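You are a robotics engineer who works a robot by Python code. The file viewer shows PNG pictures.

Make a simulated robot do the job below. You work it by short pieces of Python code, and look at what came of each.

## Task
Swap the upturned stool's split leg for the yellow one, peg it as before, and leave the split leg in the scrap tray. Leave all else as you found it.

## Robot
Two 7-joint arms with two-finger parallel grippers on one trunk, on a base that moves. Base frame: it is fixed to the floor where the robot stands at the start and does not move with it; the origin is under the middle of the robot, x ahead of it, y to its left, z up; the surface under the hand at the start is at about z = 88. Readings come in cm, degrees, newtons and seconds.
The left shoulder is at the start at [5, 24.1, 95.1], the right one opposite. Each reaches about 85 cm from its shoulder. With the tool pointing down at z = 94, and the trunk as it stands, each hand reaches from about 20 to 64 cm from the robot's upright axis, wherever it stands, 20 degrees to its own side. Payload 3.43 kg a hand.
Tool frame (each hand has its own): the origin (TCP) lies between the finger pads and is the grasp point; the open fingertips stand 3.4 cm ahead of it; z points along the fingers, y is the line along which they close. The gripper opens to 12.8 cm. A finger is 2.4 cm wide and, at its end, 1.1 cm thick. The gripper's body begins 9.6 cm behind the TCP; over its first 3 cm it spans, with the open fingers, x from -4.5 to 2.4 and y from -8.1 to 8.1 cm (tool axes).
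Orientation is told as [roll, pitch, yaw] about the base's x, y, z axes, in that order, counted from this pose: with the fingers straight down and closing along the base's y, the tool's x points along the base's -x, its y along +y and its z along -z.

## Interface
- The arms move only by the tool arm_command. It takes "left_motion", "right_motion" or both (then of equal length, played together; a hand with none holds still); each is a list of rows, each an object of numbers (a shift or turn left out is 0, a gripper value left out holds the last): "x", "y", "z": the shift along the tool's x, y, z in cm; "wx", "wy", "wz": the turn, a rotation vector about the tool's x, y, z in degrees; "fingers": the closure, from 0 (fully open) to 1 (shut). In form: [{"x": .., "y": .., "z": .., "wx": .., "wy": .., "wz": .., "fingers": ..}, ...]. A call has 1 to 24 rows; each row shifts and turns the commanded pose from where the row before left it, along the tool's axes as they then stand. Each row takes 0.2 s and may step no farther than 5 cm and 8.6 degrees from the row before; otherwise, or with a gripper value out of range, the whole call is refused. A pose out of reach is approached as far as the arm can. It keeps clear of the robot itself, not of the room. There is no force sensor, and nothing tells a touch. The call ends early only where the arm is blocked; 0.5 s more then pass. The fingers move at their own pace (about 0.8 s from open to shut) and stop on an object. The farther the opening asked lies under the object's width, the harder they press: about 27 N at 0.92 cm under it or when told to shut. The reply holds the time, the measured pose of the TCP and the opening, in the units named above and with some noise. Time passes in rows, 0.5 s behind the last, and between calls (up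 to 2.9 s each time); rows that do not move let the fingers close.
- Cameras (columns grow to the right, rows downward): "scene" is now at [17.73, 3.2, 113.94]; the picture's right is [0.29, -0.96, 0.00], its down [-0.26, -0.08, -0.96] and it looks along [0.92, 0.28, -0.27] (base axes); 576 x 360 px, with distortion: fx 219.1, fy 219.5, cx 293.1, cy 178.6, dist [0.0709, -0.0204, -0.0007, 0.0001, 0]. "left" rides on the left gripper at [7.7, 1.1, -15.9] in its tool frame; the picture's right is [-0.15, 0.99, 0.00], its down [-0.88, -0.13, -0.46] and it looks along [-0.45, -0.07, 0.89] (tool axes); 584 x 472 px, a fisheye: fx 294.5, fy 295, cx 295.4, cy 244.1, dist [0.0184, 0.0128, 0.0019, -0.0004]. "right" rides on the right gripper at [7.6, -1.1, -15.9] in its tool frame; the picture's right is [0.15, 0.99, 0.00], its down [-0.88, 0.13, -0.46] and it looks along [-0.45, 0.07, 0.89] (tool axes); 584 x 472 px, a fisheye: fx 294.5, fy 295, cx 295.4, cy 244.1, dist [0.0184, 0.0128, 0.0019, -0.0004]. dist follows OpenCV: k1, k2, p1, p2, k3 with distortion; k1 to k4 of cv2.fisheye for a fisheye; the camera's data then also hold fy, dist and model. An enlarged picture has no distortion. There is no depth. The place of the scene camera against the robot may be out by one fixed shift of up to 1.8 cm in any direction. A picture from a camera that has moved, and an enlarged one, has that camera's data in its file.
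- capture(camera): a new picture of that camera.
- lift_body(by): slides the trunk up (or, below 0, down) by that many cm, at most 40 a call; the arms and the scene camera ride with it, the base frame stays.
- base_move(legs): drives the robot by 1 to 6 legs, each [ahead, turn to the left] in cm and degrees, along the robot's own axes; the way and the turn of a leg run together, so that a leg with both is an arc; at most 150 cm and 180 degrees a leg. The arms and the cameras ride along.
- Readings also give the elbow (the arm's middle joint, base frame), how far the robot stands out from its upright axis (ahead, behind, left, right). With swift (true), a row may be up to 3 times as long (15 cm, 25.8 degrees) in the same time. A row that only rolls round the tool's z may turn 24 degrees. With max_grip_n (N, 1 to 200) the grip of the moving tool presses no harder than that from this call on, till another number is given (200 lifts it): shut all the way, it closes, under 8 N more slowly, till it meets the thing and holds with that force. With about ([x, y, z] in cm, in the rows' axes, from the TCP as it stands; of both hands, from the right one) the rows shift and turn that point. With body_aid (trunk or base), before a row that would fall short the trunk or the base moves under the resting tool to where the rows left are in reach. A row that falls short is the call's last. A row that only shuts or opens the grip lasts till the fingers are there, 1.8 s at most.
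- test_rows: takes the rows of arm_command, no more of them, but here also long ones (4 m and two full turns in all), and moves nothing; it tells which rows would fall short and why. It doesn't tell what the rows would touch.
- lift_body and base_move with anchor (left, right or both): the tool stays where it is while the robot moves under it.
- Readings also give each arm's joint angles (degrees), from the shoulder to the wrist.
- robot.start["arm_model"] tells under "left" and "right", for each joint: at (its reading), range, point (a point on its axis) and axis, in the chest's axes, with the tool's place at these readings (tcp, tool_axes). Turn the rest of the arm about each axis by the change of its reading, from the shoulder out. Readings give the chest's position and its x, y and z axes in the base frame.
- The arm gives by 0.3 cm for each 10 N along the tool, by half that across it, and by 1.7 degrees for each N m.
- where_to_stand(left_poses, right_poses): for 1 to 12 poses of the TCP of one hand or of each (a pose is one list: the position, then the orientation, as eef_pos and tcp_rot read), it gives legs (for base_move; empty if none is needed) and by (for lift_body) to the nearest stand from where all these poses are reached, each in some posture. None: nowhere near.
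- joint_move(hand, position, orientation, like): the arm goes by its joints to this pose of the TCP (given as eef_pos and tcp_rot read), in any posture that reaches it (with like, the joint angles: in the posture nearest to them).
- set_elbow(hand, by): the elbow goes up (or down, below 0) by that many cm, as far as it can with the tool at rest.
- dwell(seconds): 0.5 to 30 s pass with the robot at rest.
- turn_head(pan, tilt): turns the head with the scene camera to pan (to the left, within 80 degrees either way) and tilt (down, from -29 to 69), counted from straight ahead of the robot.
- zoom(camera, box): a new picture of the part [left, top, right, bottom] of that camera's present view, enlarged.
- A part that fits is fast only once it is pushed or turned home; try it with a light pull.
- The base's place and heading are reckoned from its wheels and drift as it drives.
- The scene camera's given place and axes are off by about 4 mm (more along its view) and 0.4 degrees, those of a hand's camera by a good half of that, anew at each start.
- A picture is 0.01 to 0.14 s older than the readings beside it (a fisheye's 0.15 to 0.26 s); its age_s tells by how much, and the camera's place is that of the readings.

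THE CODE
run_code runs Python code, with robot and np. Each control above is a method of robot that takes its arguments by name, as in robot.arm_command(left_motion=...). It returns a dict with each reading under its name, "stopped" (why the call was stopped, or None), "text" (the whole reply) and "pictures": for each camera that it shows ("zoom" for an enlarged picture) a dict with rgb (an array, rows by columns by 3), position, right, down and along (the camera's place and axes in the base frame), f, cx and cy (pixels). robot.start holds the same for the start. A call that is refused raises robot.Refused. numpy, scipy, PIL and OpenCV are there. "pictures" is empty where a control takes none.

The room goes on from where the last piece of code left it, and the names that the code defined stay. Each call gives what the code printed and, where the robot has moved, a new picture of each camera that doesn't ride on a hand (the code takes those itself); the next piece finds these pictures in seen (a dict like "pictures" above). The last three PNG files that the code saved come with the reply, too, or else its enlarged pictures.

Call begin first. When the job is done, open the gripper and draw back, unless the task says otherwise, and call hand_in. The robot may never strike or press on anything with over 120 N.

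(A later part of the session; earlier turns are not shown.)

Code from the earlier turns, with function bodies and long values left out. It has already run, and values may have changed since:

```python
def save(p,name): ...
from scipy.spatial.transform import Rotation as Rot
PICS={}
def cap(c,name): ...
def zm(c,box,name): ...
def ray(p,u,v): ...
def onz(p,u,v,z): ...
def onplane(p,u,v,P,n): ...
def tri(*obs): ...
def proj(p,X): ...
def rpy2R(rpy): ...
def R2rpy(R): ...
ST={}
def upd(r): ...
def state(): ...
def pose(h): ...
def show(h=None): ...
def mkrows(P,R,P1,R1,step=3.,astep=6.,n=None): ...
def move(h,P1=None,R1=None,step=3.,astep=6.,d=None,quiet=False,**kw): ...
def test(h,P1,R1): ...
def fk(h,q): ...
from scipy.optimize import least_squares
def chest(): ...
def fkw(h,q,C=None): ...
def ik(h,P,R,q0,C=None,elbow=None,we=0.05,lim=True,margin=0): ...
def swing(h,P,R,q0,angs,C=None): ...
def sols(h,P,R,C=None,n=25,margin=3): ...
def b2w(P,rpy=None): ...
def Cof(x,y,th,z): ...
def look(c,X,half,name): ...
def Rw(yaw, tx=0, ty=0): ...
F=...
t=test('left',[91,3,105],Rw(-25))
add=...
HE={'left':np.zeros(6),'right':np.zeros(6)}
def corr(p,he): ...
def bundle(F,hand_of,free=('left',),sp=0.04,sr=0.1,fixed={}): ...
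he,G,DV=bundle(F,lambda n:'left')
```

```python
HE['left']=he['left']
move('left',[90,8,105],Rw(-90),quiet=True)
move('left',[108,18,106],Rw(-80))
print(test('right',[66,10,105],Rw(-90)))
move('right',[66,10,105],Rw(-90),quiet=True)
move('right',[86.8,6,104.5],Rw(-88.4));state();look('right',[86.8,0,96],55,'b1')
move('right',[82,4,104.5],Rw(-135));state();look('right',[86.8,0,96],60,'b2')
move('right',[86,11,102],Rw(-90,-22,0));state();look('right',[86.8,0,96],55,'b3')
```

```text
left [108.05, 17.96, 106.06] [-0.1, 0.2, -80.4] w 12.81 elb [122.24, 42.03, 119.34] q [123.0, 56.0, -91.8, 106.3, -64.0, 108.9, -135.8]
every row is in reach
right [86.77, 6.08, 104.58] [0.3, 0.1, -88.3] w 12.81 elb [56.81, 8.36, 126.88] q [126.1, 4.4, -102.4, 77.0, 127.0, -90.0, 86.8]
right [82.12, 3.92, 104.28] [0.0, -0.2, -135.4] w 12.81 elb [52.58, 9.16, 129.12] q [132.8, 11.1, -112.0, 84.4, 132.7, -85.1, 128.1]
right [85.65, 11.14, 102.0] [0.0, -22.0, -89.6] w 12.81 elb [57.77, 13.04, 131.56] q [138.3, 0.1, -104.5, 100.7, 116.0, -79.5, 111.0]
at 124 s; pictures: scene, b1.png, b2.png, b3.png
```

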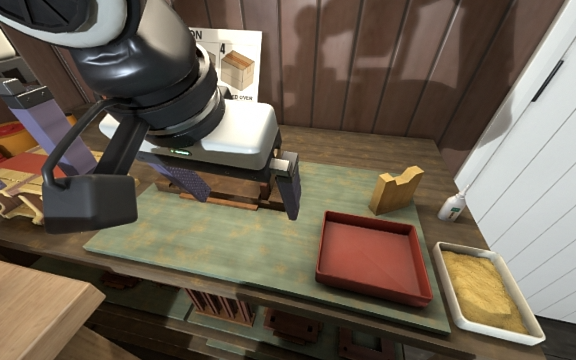

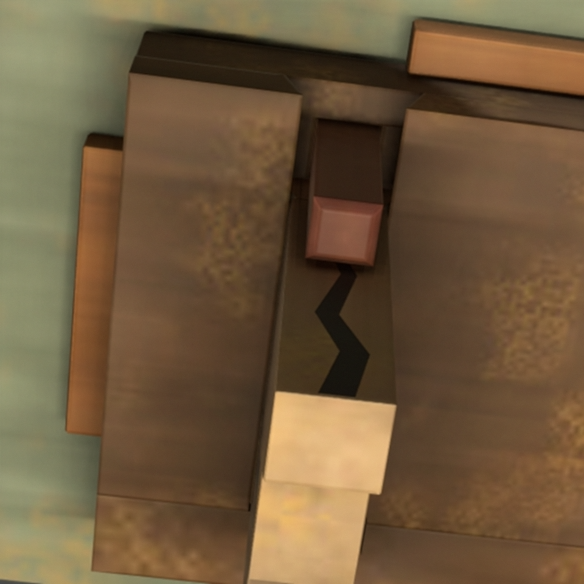

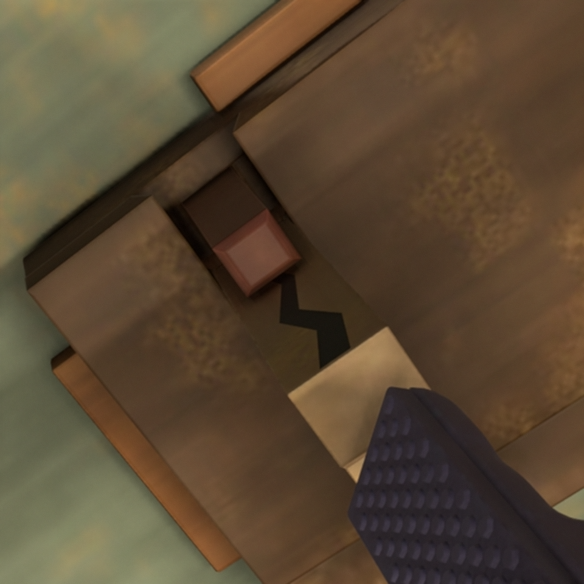

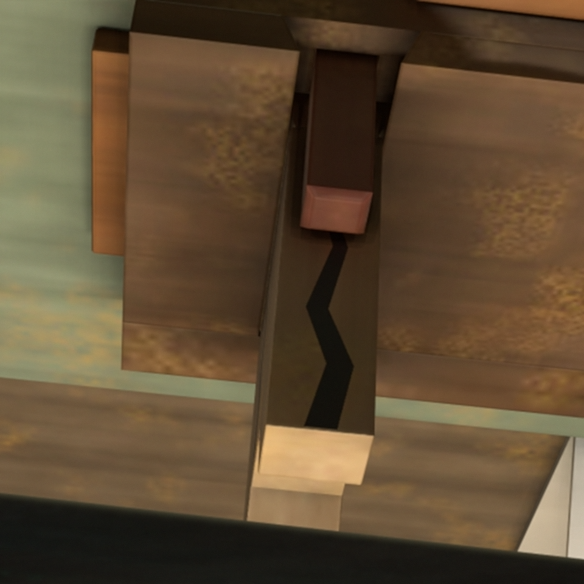

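```python
print(test('right',[88,4,104.5],Rw(-45)))
move('right',[88,4,104.5],Rw(-45));state();look('right',[86.8,0,96],60,'b4')
move('right',[80,4,105],Rw(-90,0,-15));state();look('right',[86.8,0,96],60,'b5')
move('right',[66,0,105],Rw(-135));state();look('right',[64,-4,95],75,'y1')
```

```text
every row is in reach
right [88.09, 3.94, 104.45] [0.2, 0.0, -45.1] w 12.81 elb [58.36, 7.33, 124.37] q [120.9, 2.2, -97.9, 69.8, 121.4, -94.6, 41.7]
right [80.11, 4.1, 105.12] [15.1, 0.2, -90.0] w 12.81 elb [44.03, 7.18, 125.78] q [128.0, 28.1, -102.0, 99.0, 124.6, -76.9, 87.7]
right [65.9, 0.03, 105.03] [0.4, -0.2, -135.4] w 12.81 elb [37.58, 9.72, 126.86] q [138.0, 39.1, -115.5, 101.8, 126.0, -90.6, 119.8]
at 132 s; pictures: scene, b4.png, b5.png, y1.png
```

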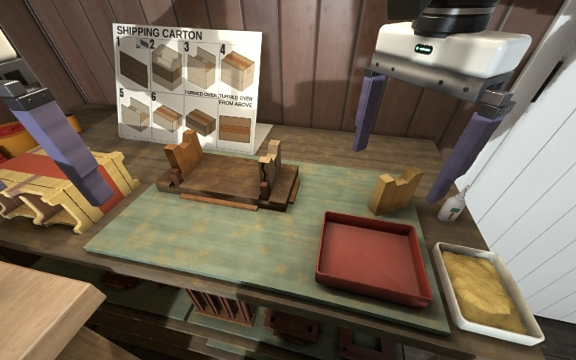

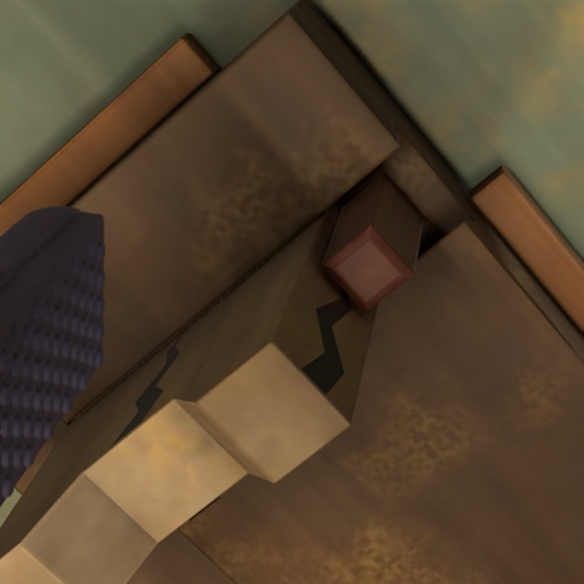

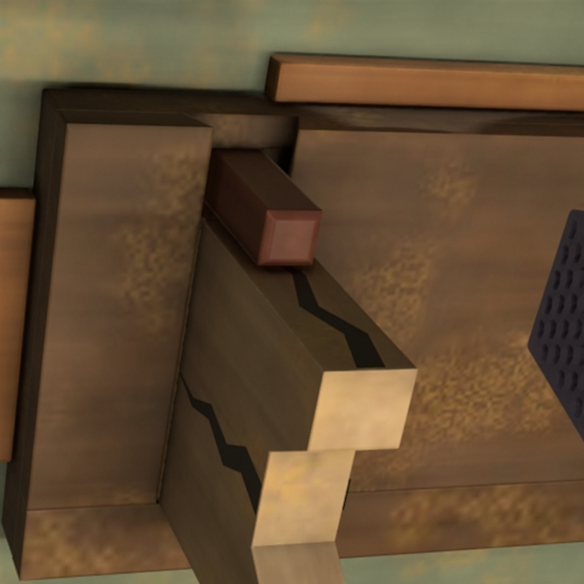

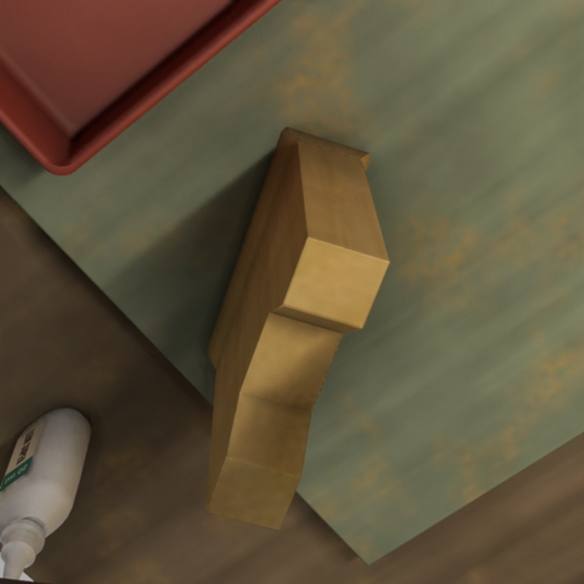

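```python
move('right',[64,0,105],Rw(-85));state();look('right',[63.5,-4,94],70,'y2')
move('right',[67.5,-4,105],Rw(-170));state();look('right',[63.5,-4,94],70,'y3')
add={'legTopL':dict(b1=(275,392),b2=(288,396),b3=(266,425),b4=(273,343),b5=(323,372)),
'legTopH':dict(b1=(395,405),b2=(387,326),b3=(374,435),b4=(350,423),b5=(416,368)),
'legNotchL':dict(b1=(262,478),b2=(343,467),b3=(258,472),b4=(194,403),b5=(307,449)),
'legNotchH':dict(b1=(380,494),b3=(362,485),b4=(274,483),b5=(400,448)),
'mouthL':dict(b1=(301,96),b2=(152,196),b3=(299,51),b4=(399,147),b5=(211,127)),
'mouthH':dict(b1=(406,110),b2=(234,131),b3=(400,64),b4=(465,222),b5=(297,129)),
'seatTop':dict(b1=(130,72),b2=(28,290),b3=(129,32),b4=(289,13),b5=(66,124)),
'seatBot':dict(b1=(146,32),b2=(24,259),b5=(43,90)),
'pegTopLn':dict(b1=(313,196),b2=(213,248),b3=(305,184),b4=(372,225),b5=(267,209)),
'pegTopHn':dict(b1=(383,205),b2=(268,208),b3=(373,192),b4=(414,274),b5=(321,210)),
'pegTopLf':dict(b1=(305,258),b2=(247,297),b4=(324,263),b5=(257,265)),
'pegTopHf':dict(b1=(374,267),b2=(302,258),b4=(366,312),b5=(312,265)),
'pegBaseL':dict(b1=(317,118),b2=(181,205),b3=(316,49),b4=(385,173)),
'pegBaseH':dict(b1=(381,126),b2=(232,165),b3=(377,56),b4=(424,220),b5=(262,151)),
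'endL':dict(b1=(97,494),b3=(123,322),b5=(27,510)),
}
FR=add
heR,GR,DVR=bundle(FR,lambda n:'right',free=('right',))
for k in GR:print(k,GR[k],GR[k]-G[k])
```

```text
right [63.96, -0.16, 105.02] [-0.3, 0.2, -84.8] w 12.81 elb [35.64, 8.76, 124.49] q [132.8, 43.6, -108.3, 102.6, 122.1, -96.2, 70.3]
right [67.48, -4.1, 104.89] [0.1, 0.2, -169.8] w 12.81 elb [40.77, 9.04, 128.27] q [137.7, 32.9, -121.6, 91.6, 128.3, -88.2, 146.6]
rms 0.5702899220235303 he {'right': array([-0.25, -0.03,  0.01, -0.04, -0.11,  0.44])} sd [0.09 0.12 0.26 0.13 0.18 0.24]
{'b1': array([-0.02, -0.03, -0.  ,  0.11, -0.1 , -0.08]), 'b2': array([ 0.02, -0.01,  0.02, -0.01,  0.07,  0.03]), 'b3': array([-0.02,  0.  , -0.01, -0.01, -0.06,  0.01]), 'b4': array([ 0.01,  0.02,  0.01, -0.06,  0.02, -0.03]), 'b5': array([ 0.  ,  0.02, -0.01, -0.03,  0.05,  0.12])}
legTopL [86.11 -0.03 99.22] [ 0.25 -0.14  0.16]
legTopH [88.09  0.03 99.19] [ 0.27 -0.14  0.12]
legNotchL [86.16 -1.83 99.18] [ 0.26 -0.16  0.1 ]
legNotchH [88.15 -1.77 99.24] [ 0.29 -0.16  0.14]
mouthL [85.98  2.2  91.72] [ 0.28 -0.16  0.03]
mouthH [88.1  2.3 91.8] [ 0.27 -0.14  0.1 ]
seatTop [82.53  2.14 91.76] [ 0.24 -0.12  0.07]
seatBot [82.56  2.12 89.25] [ 0.26 -0.14  0.06]
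pegTopLn [86.41  1.39 94.57] [ 0.26 -0.13  0.1 ]
pegTopHn [87.73  1.4  94.54] [ 0.29 -0.16  0.09]
pegTopLf [86.44  0.12 94.65] [ 0.26 -0.09  0.17]
pegTopHf [87.76  0.13 94.62] [ 0.3  -0.13  0.15]
pegBaseL [86.39  1.38 90.77] [ 0.28 -0.14  0.06]
pegBaseH [87.75  1.41 90.76] [ 0.31 -0.14  0.1 ]
endL [82.81 -8.2  91.77] [ 0.23 -0.19  0.11]
at 138 s; pictures: scene, y2.png, y3.png
```

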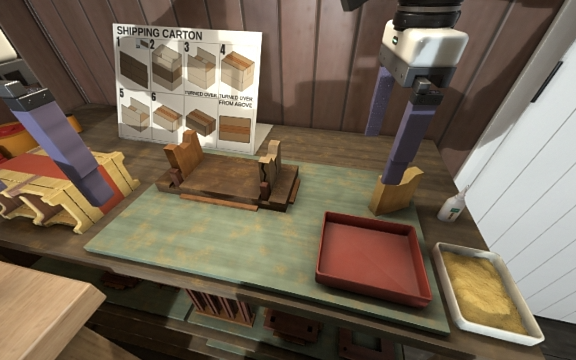

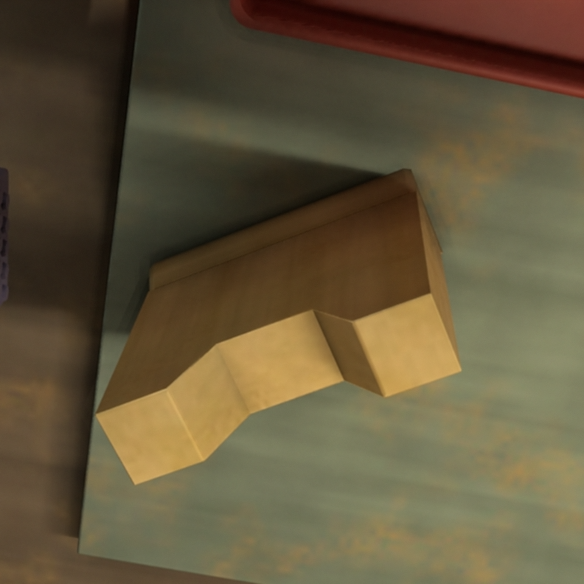

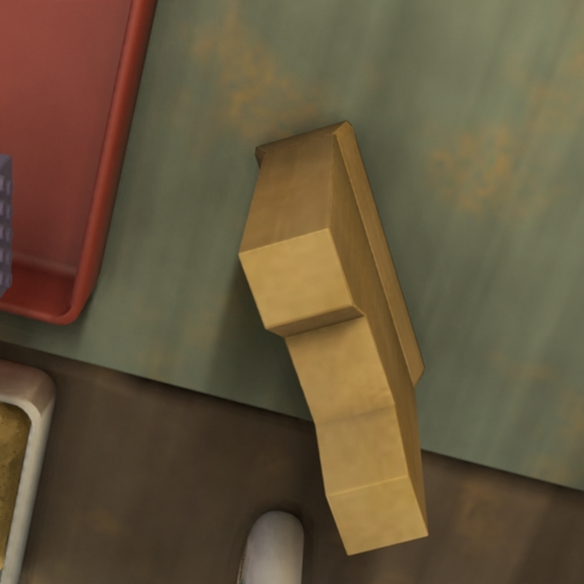

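```python
HE['right']=heR['right']
def cp(n,h): return corr(PICS[n],HE[h])
FY={'nL':dict(y1=(308,237),y2=(430,293),y3=(238,255)),'nH':dict(y1=(389,262),y2=(461,371),y3=(329,228)),
'fL':dict(y1=(207,512),y2=(96,412),y3=(347,555)),'fH':dict(y1=(280,529),y2=(135,484),y3=(428,535)),
'ntL':dict(y1=(282,305),y2=(354,320),y3=(265,329)),'ntH':dict(y1=(362,329),y2=(386,397),y3=(354,304)),
'nbL':dict(y1=(269,313),y2=(313,309),y3=(284,337)),'nbH':dict(y1=(343,333),y2=(344,380),y3=(364,315)),
'dvL':dict(y1=(286,127),y2=(409,168),y3=(256,148)),'dvH':dict(y1=(369,153),y3=(346,121)),'neckL':dict(y1=(298,140),y2=(416,191),y3=(264,154))}
GY={}
for k,v in FY.items():
    X,e=tri(*[(cp(n,'right'),*uv) for n,uv in v.items()]);GY[k]=X;print(k,X,e)
cY=(GY['nL']+GY['nH']+GY['fL']+GY['fH'])/4;dY=(GY['fL']+GY['fH']-GY['nL']-GY['nH'])/2
yawY=np.degrees(np.arctan2(dY[1],dY[0]));print(cY,dY,np.linalg.norm(dY),yawY)
move('right',[62,8,105],Rw(-100));state()
cap('right','tr1')
upd(robot.arm_command(left_motion=[dict(fingers=0.75)]));state();show('left')
look('left',pose('left')[0]+[0,0,-2],70,'lf1')
```

```text
nL [65.68 -1.74 97.78] [0.05 0.1  0.14]
nH [66.8  -3.38 97.74] [0.05 0.1  0.13]
fL [59.14 -6.24 97.78] [0.01 0.14 0.15]
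fH [60.26 -7.9  97.73] [0.05 0.1  0.15]
ntL [64.23 -2.73 97.8 ] [0.04 0.13 0.16]
ntH [65.34 -4.39 97.76] [0.04 0.12 0.14]
nbL [63.42 -3.32 96.23] [0.04 0.11 0.12]
nbH [64.52 -4.92 96.2 ] [0.04 0.09 0.12]
dvL [65.47 -1.5  89.34] [0.05 0.11 0.15]
dvH [66.87 -3.71 89.1 ] [0.08 0.08]
neckL [65.69 -1.75 90.44] [0.05 0.09 0.13]
[62.97 -4.81 97.76] [-6.54 -4.51 -0.  ] 7.944721988805971 -145.41609985839096
right [62.06, 8.08, 104.89] [0.1, 0.0, -100.3] w 12.81 elb [32.42, 11.56, 125.09] q [140.6, 49.5, -107.1, 119.8, 128.5, -94.2, 96.8]
left [108.01, 17.98, 106.05] [0.0, 0.3, -80.3] w 3.22 elb [122.43, 42.11, 119.36] q [123.0, 55.8, -91.9, 106.0, -64.0, 109.1, -135.8]
at 143 s; pictures: scene, tr1.png, lf1.png
```

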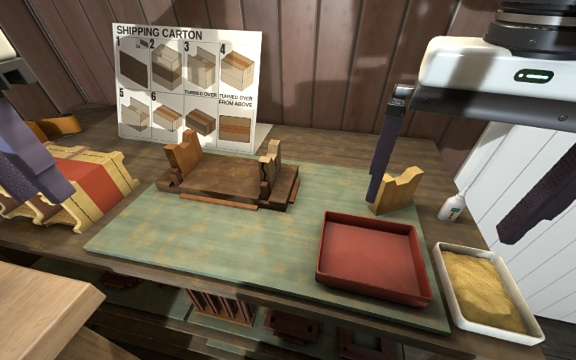

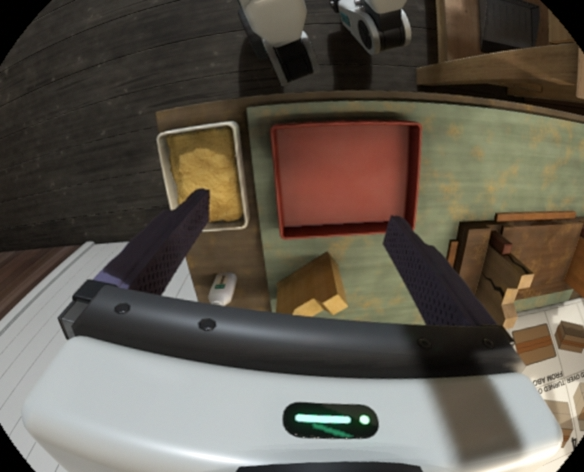

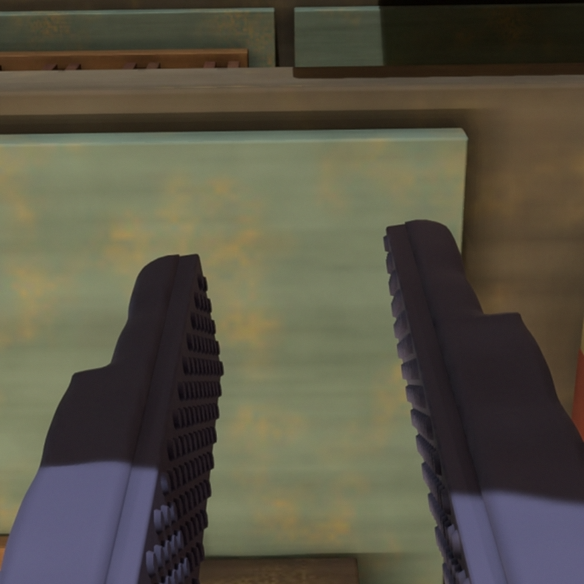

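```python
p=cp('lf1','left');P,R=PICS['lf1']['tcp']['left']
for sx in (1.2,-1.2):
    for sy in (-1.61,1.61):
        print(sx,sy,proj(p,P+R@np.array([sx,sy,3.4])),proj(PICS['lf1'],P+R@np.array([sx,sy,3.4])))
for nm,(u,v),sy in [('Lnear',(198,254),-1.61),('Rnear',(386,227),1.61),('Lfar',(222,370),-1.61)]:
    print(nm,R.T@(onplane(p,u,v,P+R[:,2]*3.4,R[:,2])-P))
t=cp('tr1','right')
print([onz(t,u,v,92.0) for u,v in [(272,126),(421,122),(415,230),(281,238)]])
print([tri((t,u,v),(cp('r2','right'),a,b)) for (u,v),(a,b) in [((281,238),(347,272))]])
```

```text
1.2 -1.61 [[209.63 246.38]] [[188.   219.29]]
1.2 1.61 [[392.92 219.43]] [[374.   192.79]]
-1.2 -1.61 [[233.38 368.64]] [[212.29 344.62]]
-1.2 1.61 [[407.71 344.36]] [[388.98 320.75]]
Lnear [ 1.09 -1.84  3.4 ]
Rnear [1.08 1.48 3.4 ]
Lfar [-1.19 -1.82  3.4 ]
[array([59.92, 13.82, 92.  ]), array([74.7 , 14.25, 92.  ]), array([75.19,  2.35, 92.  ]), array([60.09,  1.95, 92.  ])]
[(array([60.84,  0.94, 91.12]), array([0.98, 0.98]))]
at 143 s; pictures: none, as the robot has not moved
```

```python
print([R.T@(onplane(p,u,v,P+R[:,1]*-1.82,R[:,1])-P) for u,v in [(222,370),(212,480),(204,555)]])
YAW=-88.4
def settle(h,P1,R1,tol=0.05,n=3):
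    for i in range(n):
        P,R=pose(h)
        if np.linalg.norm(P-P1)<tol and np.degrees(Rot.from_matrix(R.T@R1).magnitude())<0.25: break
        move(h,P1,R1,quiet=True)
    show(h)
move('left',[88,6,104],Rw(YAW),quiet=True)
move('left',[86.96,1.65,99.5],Rw(YAW),step=1.5);state();show('left')
look('left',[86.8,0.9,95],50,'p1')
look('scene',[87,0,97.5],45,'p1s')
```

```text
[array([-1.19, -1.82,  3.4 ]), array([-1.34, -1.82, -0.25]), array([-1.36, -1.82, -2.27])]
left [86.71, 1.9, 99.37] [-0.1, 0.0, -88.4] w 3.22 elb [107.81, 23.2, 120.25] q [112.2, 11.7, -94.7, 79.5, -68.5, 93.9, -130.5]
left [86.71, 1.91, 99.41] [-0.1, 0.0, -88.4] w 3.22 elb [107.81, 23.2, 120.25] q [112.2, 11.8, -94.6, 79.6, -68.6, 93.8, -130.4]
at 147 s; pictures: scene, p1.png, p1s.png
```

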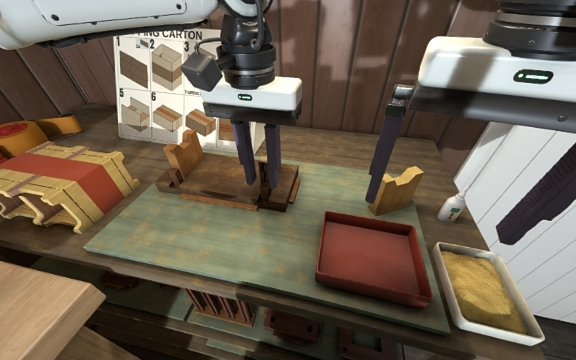

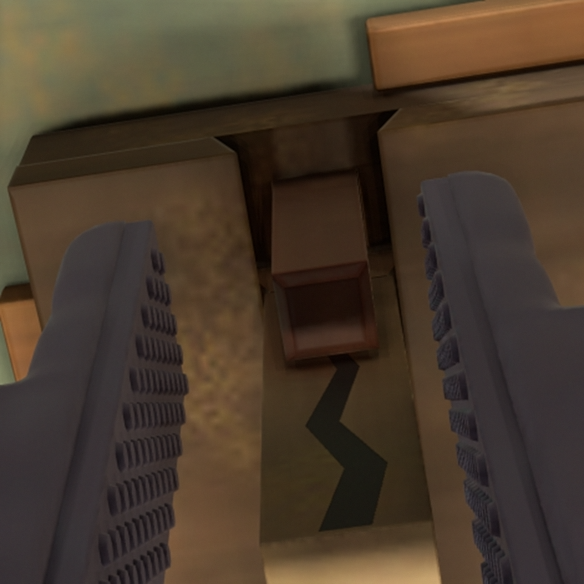

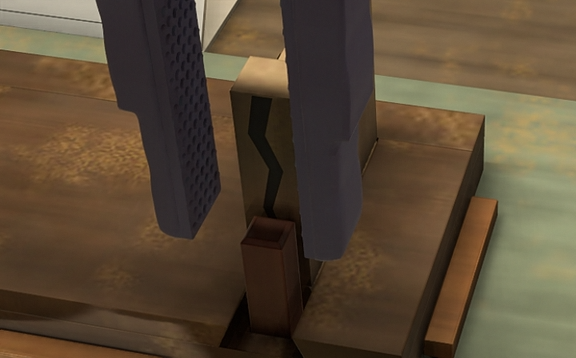

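```python
p=cp('p1','left')
for k,(u,v) in dict(pegTopLn=(271,275),pegTopHn=(367,260),pegTopLf=(286,364),pegTopHf=(378,350),pegBaseL=(271,183),pegBaseH=(357,171),mouthL=(235,153),mouthH=(378,131),legTopL=(260,544),legTopH=(432,521)).items():
    print(k,proj(p,G[k])[0],(u,v),onz(p,u,v,G[k][2])-G[k])
settle('left',np.array([86.96,1.72,99.0]),Rw(YAW))
move('left',[86.96,1.72,97],Rw(YAW),step=1)
move('left',[86.96,1.72,95.6],Rw(YAW),step=0.7)
settle('left',np.array([86.96,1.72,95.6]),Rw(YAW))
look('left',[86.8,0.9,95],60,'p2')
look('scene',[87,0,96.5],45,'p2s')
```

```text
pegTopLn [265.19 280.37] (271, 275) [0.09 0.07 0.  ]
pegTopHn [360.49 266.76] (367, 260) [0.09 0.09 0.  ]
pegTopLf [278.64 367.67] (286, 364) [0.11 0.04 0.  ]
pegTopHf [371.07 354.65] (378, 350) [0.1  0.06 0.  ]
pegBaseL [265.   188.08] (271, 183) [0.1  0.07 0.  ]
pegBaseH [350.14 175.57] (357, 171) [0.11 0.06 0.  ]
mouthL [229.08 159.45] (235, 153) [0.1  0.09 0.  ]
mouthH [373.04 137.42] (378, 131) [0.08 0.09 0.  ]
legTopL [251.07 550.92] (260, 544) [0.11 0.08 0.  ]
legTopH [422.73 528.92] (432, 521) [0.11 0.09 0.  ]
left [87.05, 1.8, 98.86] [0.5, 0.1, -88.4] w 3.22 elb [107.65, 23.45, 120.09] q [111.7, 11.7, -95.1, 79.6, -69.2, 93.7, -130.6]
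left [86.92, 1.56, 97.07] [-0.1, -0.1, -88.4] w 3.22 elb [108.06, 22.93, 119.11] q [110.0, 12.2, -95.8, 81.0, -70.5, 91.6, -130.1]
left [87.04, 1.86, 95.65] [-0.1, -0.2, -88.3] w 3.22 elb [108.35, 22.85, 118.53] q [108.7, 12.9, -96.5, 82.8, -71.7, 90.1, -129.3]
left [86.91, 1.75, 95.69] [-0.1, 0.0, -88.3] w 3.22 elb [108.45, 23.02, 118.64] q [108.7, 12.6, -96.3, 82.3, -71.6, 90.3, -129.4]
at 152 s; pictures: scene, p2.png, p2s.png
```

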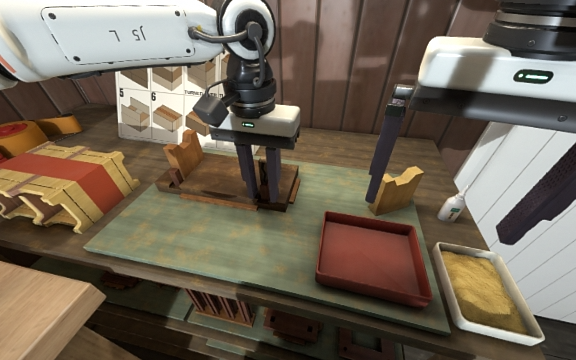

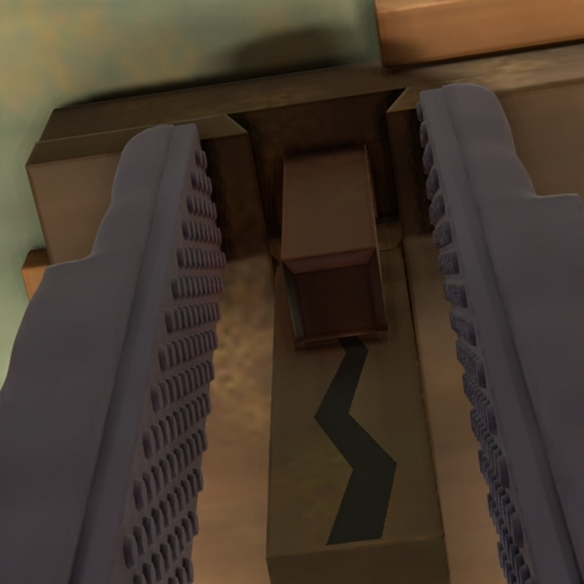

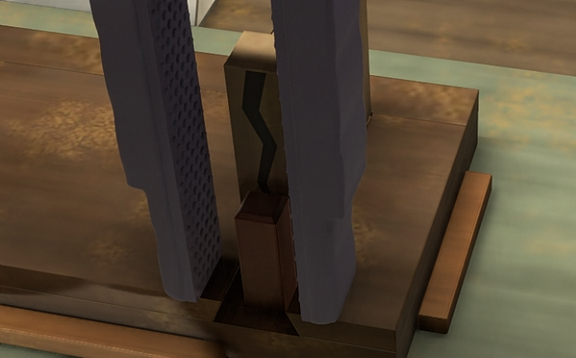

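```python
p=cp('p2','left');P,R=PICS['p2']['tcp']['left'];print(P)
for k,(u,v) in dict(pegTopLn=(281,260),pegTopHn=(377,247),pegTopLf=(295,348),pegTopHf=(389,337),pegBaseL=(284,157),pegBaseH=(366,146),mouthL=(247,133),mouthH=(385,112),legTopL=(266,560),legTopH=(444,535)).items():
    X=onz(p,u,v,G[k][2]);print(k,X-G[k],R.T@(X-P))
```

```text
[86.91  1.75 95.69]
pegTopLn [0.16 0.12 0.  ] [-0.09 -0.6   1.22]
pegTopHn [0.19 0.11 0.  ] [-0.11  0.72  1.24]
pegTopLf [0.15 0.04 0.  ] [-1.48 -0.63  1.21]
pegTopHf [0.2 0.  0. ] [-1.52  0.71  1.23]
pegBaseL [0.19 0.14 0.  ] [-0.07 -0.6   4.98]
pegBaseH [0.19 0.12 0.  ] [-0.11  0.73  5.03]
mouthL [0.16 0.14 0.  ] [ 0.78 -1.02  4.01]
mouthH [0.14 0.14 0.  ] [0.8  1.09 3.99]
legTopL [0.16 0.03 0.  ] [-1.59 -0.95 -3.36]
legTopH [0.2  0.08 0.  ] [-1.54  1.06 -3.38]
at 152 s; pictures: none, as the robot has not moved
```

```python
def nudge(h,d=(0,0,0),w=(0,0,0),n=1,quiet=False,**kw):
    P,R=pose(h);dd=R.T@np.array(d,float)/n;ww=R.T@np.array(w,float)/n
    row=dict(x=float(dd[0]),y=float(dd[1]),z=float(dd[2]),wx=float(ww[0]),wy=float(ww[1]),wz=float(ww[2]))
    r=upd(robot.arm_command(**{h+'_motion':[row]*n},**kw))
    if not quiet: show(h)
    return r
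def grip(h,f,**kw):
    r=upd(robot.arm_command(**{h+'_motion':[dict(fingers=float(f))]},**kw));state();show(h);return r
nudge('left',[0.2,0,0])
grip('left',0.86)
look('left',[86.8,0.9,95],60,'p3')
grip('left',1.0,max_grip_n=25)
look('left',[86.8,0.9,95],60,'p4')
```

```text
left [87.11, 1.88, 95.56] [-0.1, 0.0, -88.4] w 3.22 elb [108.52, 22.95, 118.37] q [108.6, 12.8, -96.4, 82.4, -71.7, 90.3, -129.6]
left [87.08, 1.87, 95.56] [0.3, 0.2, -88.5] w 1.79 elb [108.34, 23.01, 118.69] q [108.8, 12.4, -96.5, 82.1, -71.8, 90.6, -129.5]
left [86.91, 1.68, 95.59] [-0.1, 0.2, -88.6] w 1.19 elb [108.35, 22.84, 118.5] q [108.6, 12.6, -96.4, 82.0, -71.6, 90.5, -129.8]
at 155 s; pictures: scene, p3.png, p4.png
```

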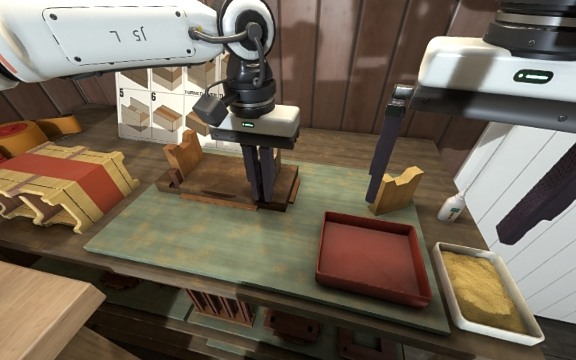

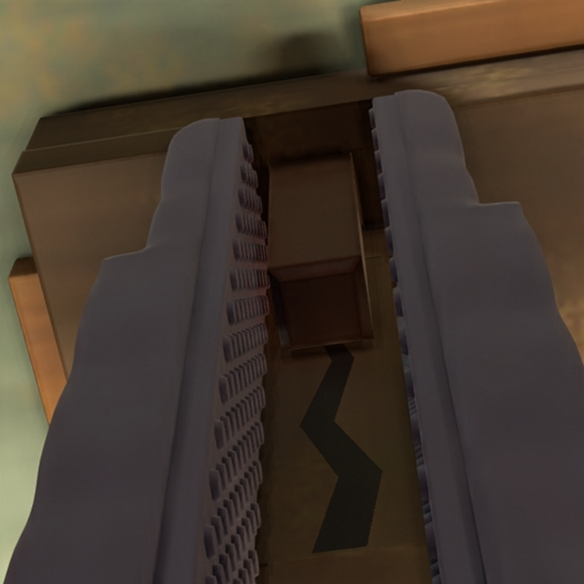

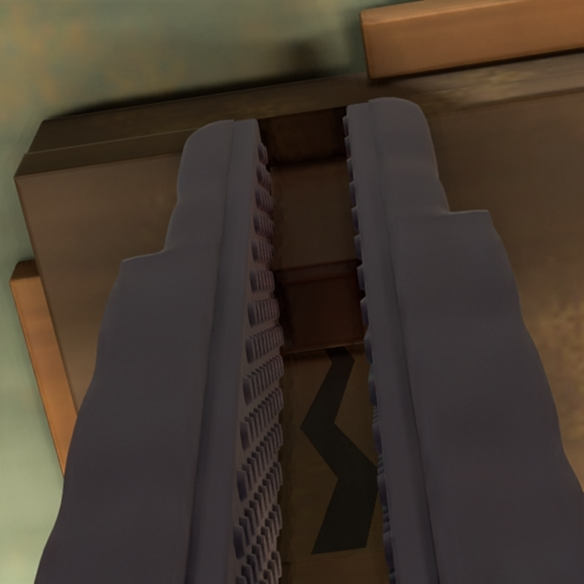

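```python
PEG0=pose('left')
BOXP=None
def look_fixed(c,box,name):
    z=zm(c,box,name);z['tcp']={h:pose(h) for h in ('left','right')};return z
BOXP=[233,150,393,310]
look_fixed('left',BOXP,'pref')
nudge('left',[0,0,1.0],n=4);state()
look_fixed('left',BOXP,'p5')
look('scene',[87,0,96.5],45,'p5s')
```

```text
left [87.12, 1.63, 96.36] [0.0, 0.3, -88.4] w 1.19 elb [108.23, 23.03, 118.89] q [110.1, 12.2, -97.0, 81.1, -70.0, 90.8, -130.5]
at 156 s; pictures: scene, pref.png, p5.png, p5s.png
```

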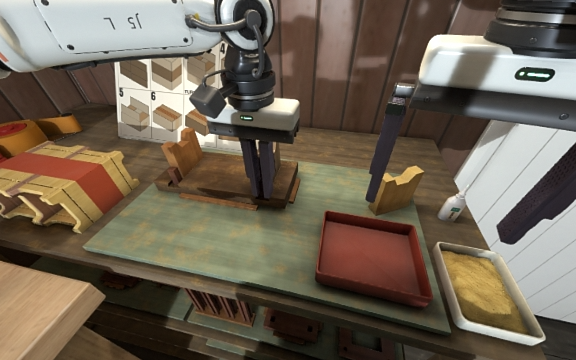

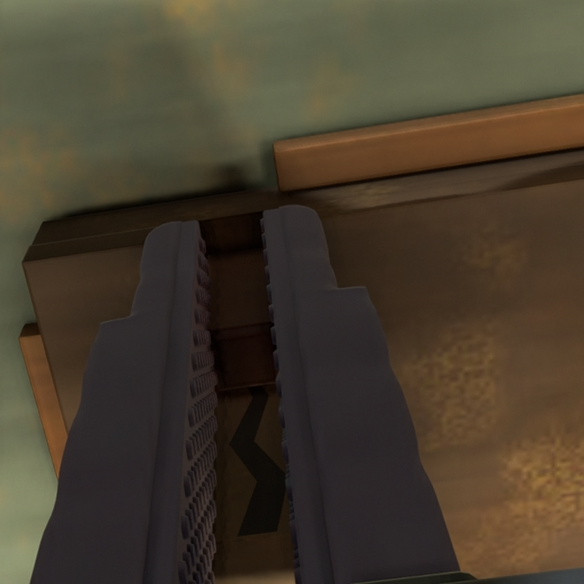

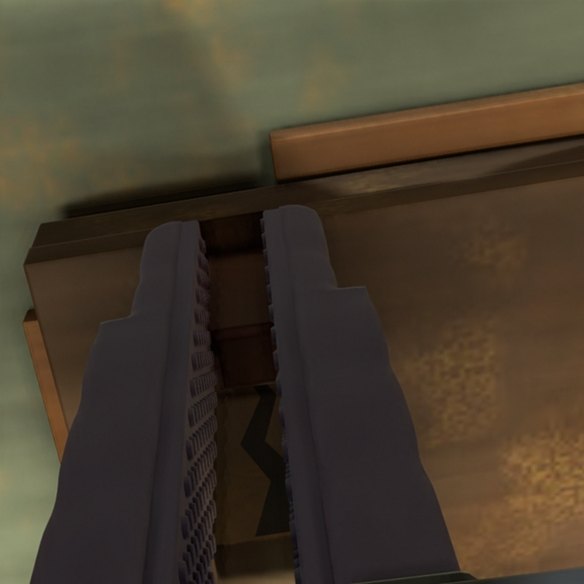

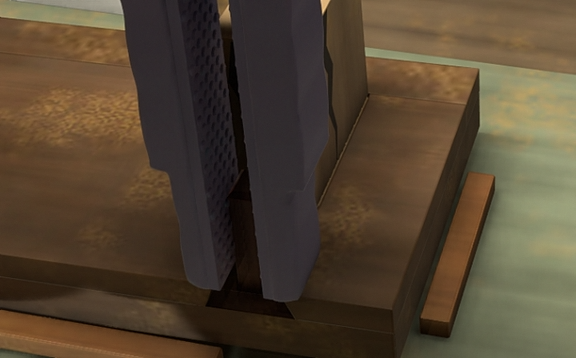

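```python
nudge('left',[0,0,-1.0],n=5);state()
look_fixed('left',BOXP,'p6')
Rp=rpy2R([0,-53,-30]);Cpt=np.array([83.6,-2.8,91.77]);Pp=Cpt-Rp@np.array([1.2,0,3.4]);print(Pp)
q,e=ik('right',Pp,Rp,ST['right_joint angles']);print(q,e,fkw('right',q)[2])
print(test('right',Pp+[-4,2,6],Rp))
```

```text
left [87.12, 1.77, 95.71] [-0.1, 0.1, -88.5] w 1.19 elb [108.04, 22.86, 118.88] q [109.5, 12.6, -97.3, 82.1, -70.7, 89.8, -130.0]
[81.87 -1.8  94.77]
[ 109.97   45.41 -111.04  128.56   47.87  -42.26   66.98] 0.00042151609063115924 [[ 54.58  34.6  108.61]
 [ 48.52  32.42 108.61]
 [ 44.37  24.4  110.83]
 [ 36.42   4.73 115.81]
 [ 46.     4.33 113.79]
 [ 65.55   7.62 108.98]
 [ 69.35   5.42 105.67]]
every row is in reach
at 158 s; pictures: scene, p6.png
```

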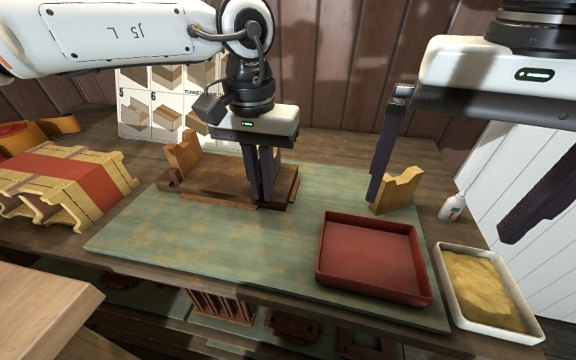

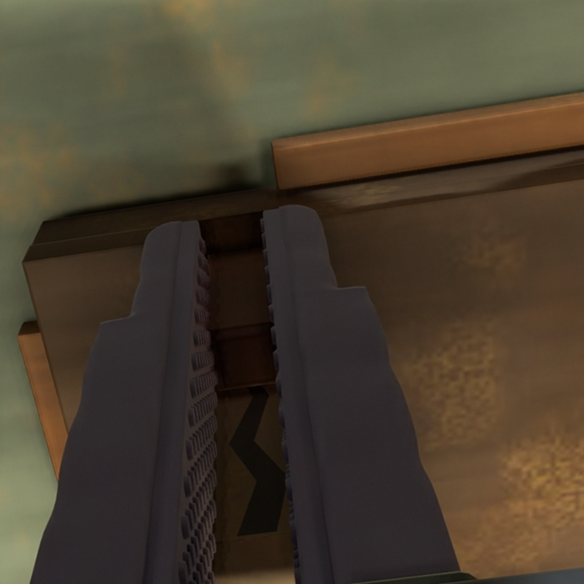

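```python
grip('right',1.0)
move('right',[70,4,104],Rp)
t=test('right',Pp+[0,0,0],Rp);print(t)
move('right',Pp+[-2.5,1.4,2.5],Rp,step=2)
upd(robot.turn_head(pan=-5,tilt=40))
cap('right','h1')
```

```text
right [62.05, 8.11, 104.88] [0.2, 0.2, -100.5] w 0.02 elb [32.44, 11.56, 125.13] q [140.6, 49.5, -107.0, 119.7, 128.7, -94.3, 96.9]
d (1 is at the shoulder); short by 0.3 cm and 3.0 degrees)
right joints allow a turn about the tool's z of: [120.0, -220.0]
trunk travel left (down, up): [-25.9, 14.2]
robot x, y, heading: [69.9, 45.03, -70.3]
stands out: [51.7, 28.0, 35.1, 58.2]
chest position: [69.52, 45.24, 108.88]
chest axes: [[0.339, -0.9408, 0.0], [0.9408, 0.339, 0.0003], [-0.0003, -0.0001, 1.0]]
head pan, tilt: [-5.0, 40.0]
right [69.31, 4.3, 104.31] [5.1, -46.3, -41.7] w 0.02 elb [25.23, 13.33, 116.77] q [130.4, 69.4, -100.1, 143.9, 88.8, -60.1, 51.4]
every row is in reach
right [79.18, -0.45, 97.56] [0.1, -53.0, -30.2] w 0.02 elb [33.14, 6.31, 116.43] q [114.5, 51.5, -109.1, 133.8, 55.5, -44.0, 62.1]
at 166 s; pictures: scene, h1.png
```

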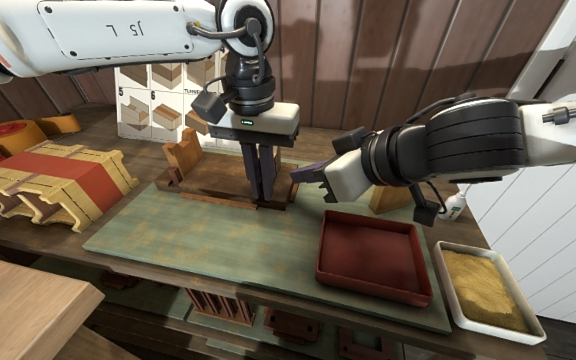

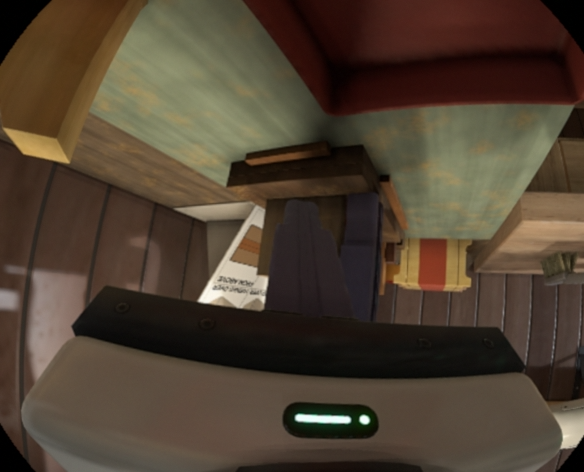

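```python
move('right',Pp+[0,0,1.5],Rp,step=1)
move('right',Pp+[0,0,0.5],Rp,step=0.5);state()
look('right',Cpt,60,'h2')
look('scene',[84,0,95],50,'h2s')
```

```text
right [81.92, -1.75, 96.18] [0.2, -53.1, -30.1] w 0.02 elb [36.01, 4.63, 115.88] q [110.6, 45.9, -108.4, 128.4, 52.1, -43.4, 64.2]
right [81.94, -1.82, 95.27] [0.3, -53.0, -30.3] w 0.02 elb [36.22, 4.62, 115.54] q [108.9, 46.1, -108.6, 128.7, 49.8, -43.4, 65.0]
at 169 s; pictures: scene, h2.png, h2s.png
```

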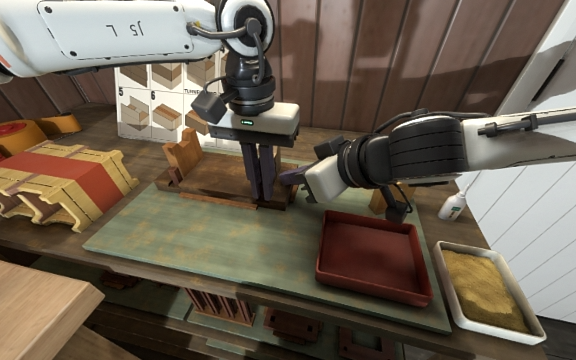

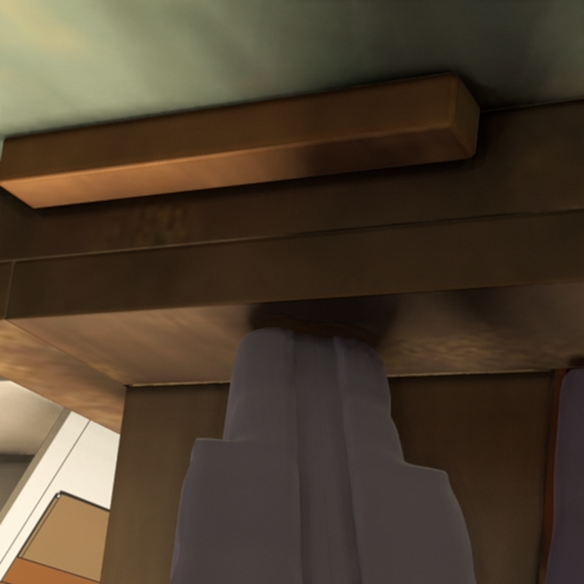

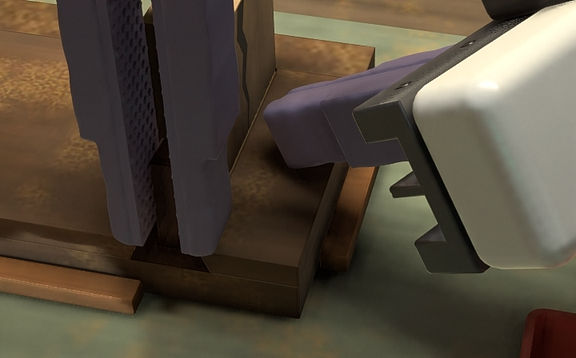

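```python
nudge('right',[0,0,-0.4],n=2)
nudge('right',[0,0,-0.35],n=2)
nudge('left',[0,0,0.8],n=4);state();show('right')
look_fixed('left',BOXP,'p7')
look('scene',[84,0,95],50,'p7s')
```

```text
right [81.85, -1.91, 95.04] [-0.3, -53.3, -29.6] w 0.02 elb [35.99, 4.66, 115.05] q [108.4, 46.1, -108.6, 128.8, 48.6, -43.6, 65.3]
right [81.9, -1.93, 95.03] [-0.7, -53.6, -29.3] w 0.02 elb [36.42, 4.77, 115.19] q [108.7, 45.9, -109.3, 128.8, 47.7, -43.2, 65.9]
left [87.08, 1.61, 95.79] [-0.1, 0.2, -88.5] w 1.19 elb [108.38, 23.14, 118.32] q [109.6, 12.5, -97.1, 81.8, -70.4, 90.2, -130.3]
right [81.85, -1.91, 95.18] [-0.8, -53.6, -29.3] w 0.02 elb [36.24, 4.58, 115.38] q [108.6, 46.0, -109.1, 129.0, 47.4, -43.3, 66.1]
at 172 s; pictures: scene, p7.png, p7s.png
```

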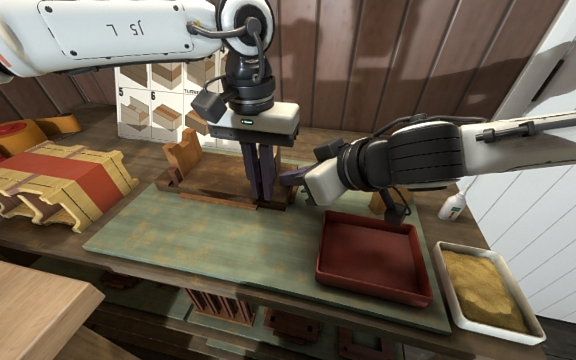

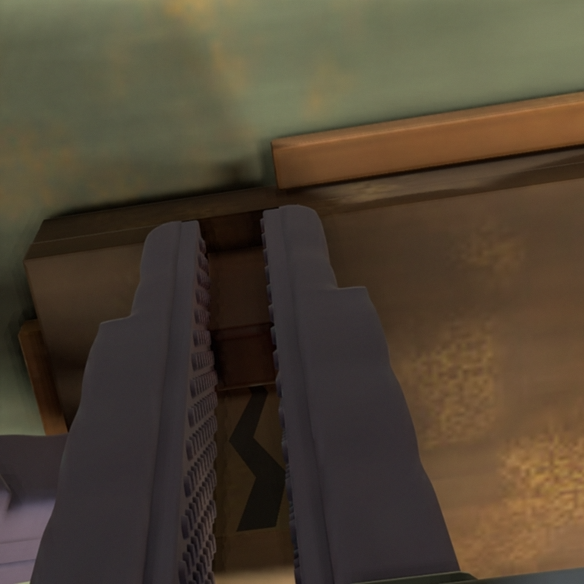

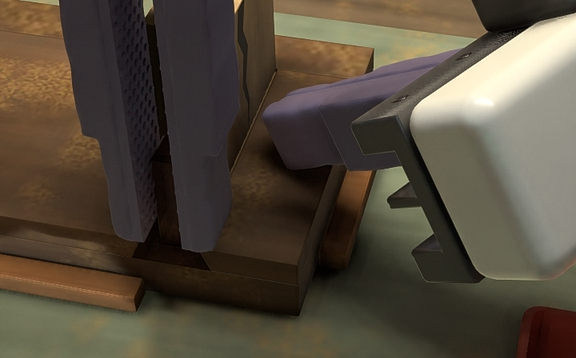

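```python
zm('scene',[150,120,310,220],'t1')
state();show()
nudge('left',[0,0,-0.8],n=4);state();show()
zm('scene',[150,120,310,220],'t2')
look_fixed('left',BOXP,'p8')
```

```text
left [87.09, 1.61, 95.8] [-0.1, 0.2, -88.5] w 1.19 elb [108.38, 23.14, 118.32] q [109.6, 12.5, -97.1, 81.7, -70.4, 90.2, -130.3]
right [81.85, -1.91, 95.18] [-0.8, -53.7, -29.3] w 0.02 elb [36.24, 4.58, 115.38] q [108.6, 46.0, -109.1, 129.0, 47.4, -43.3, 66.1]
base [69.9, 45.03, -70.3] chest [69.54, 45.24, 108.49] out [51.8, 28.0, 35.0, 51.8] t 172.5
left [87.08, 1.64, 95.77] [-0.1, -0.1, -88.5] w 1.19 elb [108.38, 23.14, 118.32] q [109.5, 12.6, -97.1, 81.9, -70.7, 90.0, -130.1]
left [87.08, 1.64, 95.77] [-0.1, -0.1, -88.5] w 1.19 elb [108.38, 23.14, 118.32] q [109.5, 12.6, -97.1, 81.9, -70.7, 90.0, -130.2]
right [81.96, -1.74, 95.05] [-0.9, -53.7, -29.3] w 0.02 elb [36.24, 4.58, 115.38] q [108.5, 45.9, -109.2, 128.9, 47.3, -43.3, 66.2]
base [69.9, 45.03, -70.3] chest [69.55, 45.28, 108.53] out [51.7, 28.0, 35.1, 51.7] t 173.9
at 174 s; pictures: scene, t1.png, t2.png, p8.png
```

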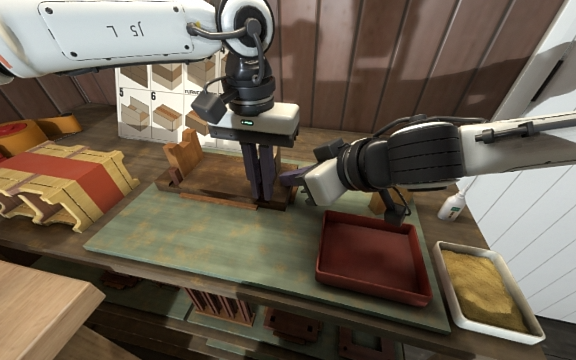

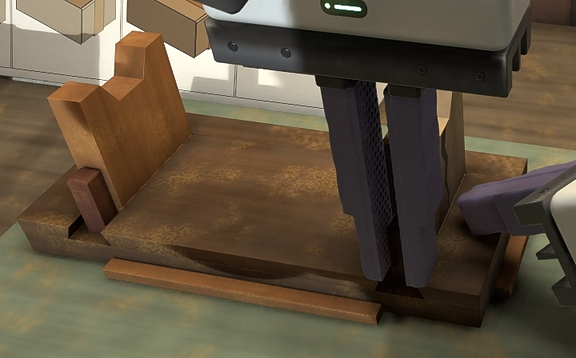

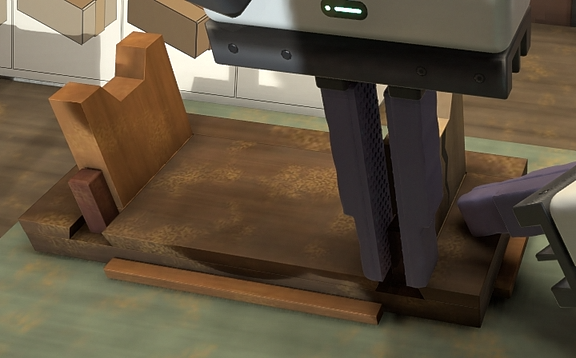

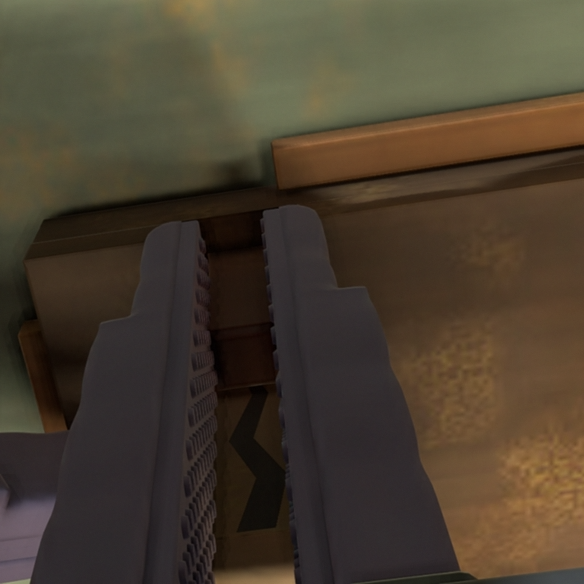

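```python
nudge('right',[0,0,-0.3],n=2)
nudge('left',[0,0,1.2],n=6);state();show()
look_fixed('left',BOXP,'p9')
zm('scene',[150,120,310,220],'t3')
```

```text
right [81.83, -1.87, 95.1] [-0.9, -54.2, -28.9] w 0.02 elb [35.91, 4.56, 114.75] q [108.0, 46.5, -109.1, 129.1, 46.3, -42.8, 66.2]
left [87.09, 1.75, 96.74] [0.3, -0.1, -88.4] w 1.19 elb [107.95, 22.94, 118.95] q [110.3, 12.1, -96.5, 81.0, -70.2, 91.4, -130.3]
left [87.1, 1.75, 96.75] [0.2, -0.1, -88.4] w 1.19 elb [108.13, 23.42, 118.96] q [110.3, 12.1, -96.5, 81.0, -70.2, 91.3, -130.3]
right [81.85, -1.87, 95.1] [-0.9, -54.2, -28.9] w 0.02 elb [35.94, 4.71, 114.7] q [108.0, 46.5, -109.1, 129.1, 46.4, -42.7, 66.0]
base [69.9, 45.03, -70.3] chest [69.57, 45.3, 108.53] out [51.7, 28.0, 34.8, 51.9] t 177.4
at 177 s; pictures: scene, p9.png, t3.png
```

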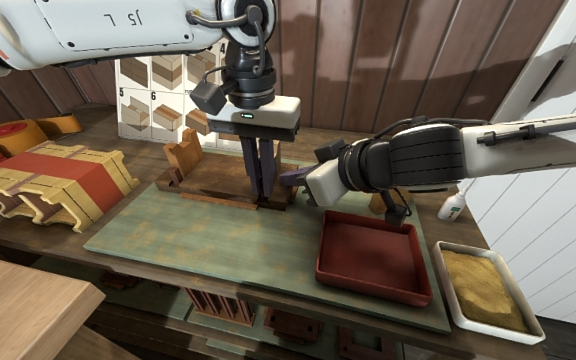

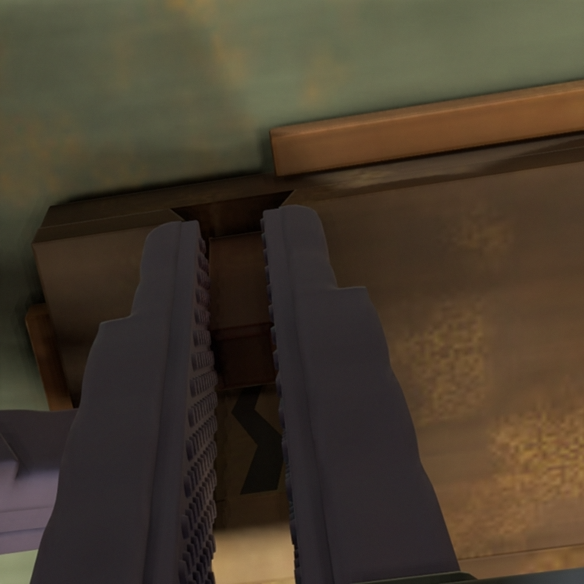

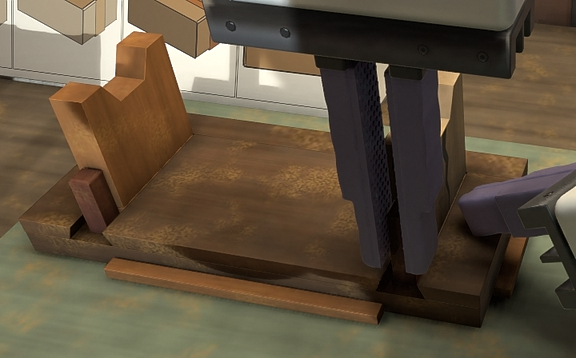

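```python
nudge('left',[0,0,0.6],n=3);state()
look_fixed('left',BOXP,'p10');print(pose('left')[0])
nudge('left',[0,0,1.4],n=4);state()
look_fixed('left',BOXP,'p11');print(pose('left')[0])
look('scene',[87,1,95.5],42,'p11s')
```

```text
left [87.1, 1.81, 97.47] [0.2, -0.1, -88.4] w 1.19 elb [108.03, 23.14, 119.22] q [110.8, 12.1, -96.1, 80.5, -69.8, 92.0, -130.6]
[87.11  1.77 97.44]
left [87.13, 1.62, 98.82] [0.2, -0.1, -88.4] w 1.19 elb [107.89, 23.1, 119.62] q [111.8, 11.8, -95.2, 79.2, -69.0, 93.5, -131.2]
[87.14  1.62 98.8 ]
at 181 s; pictures: scene, p10.png, p11.png, p11s.png
```

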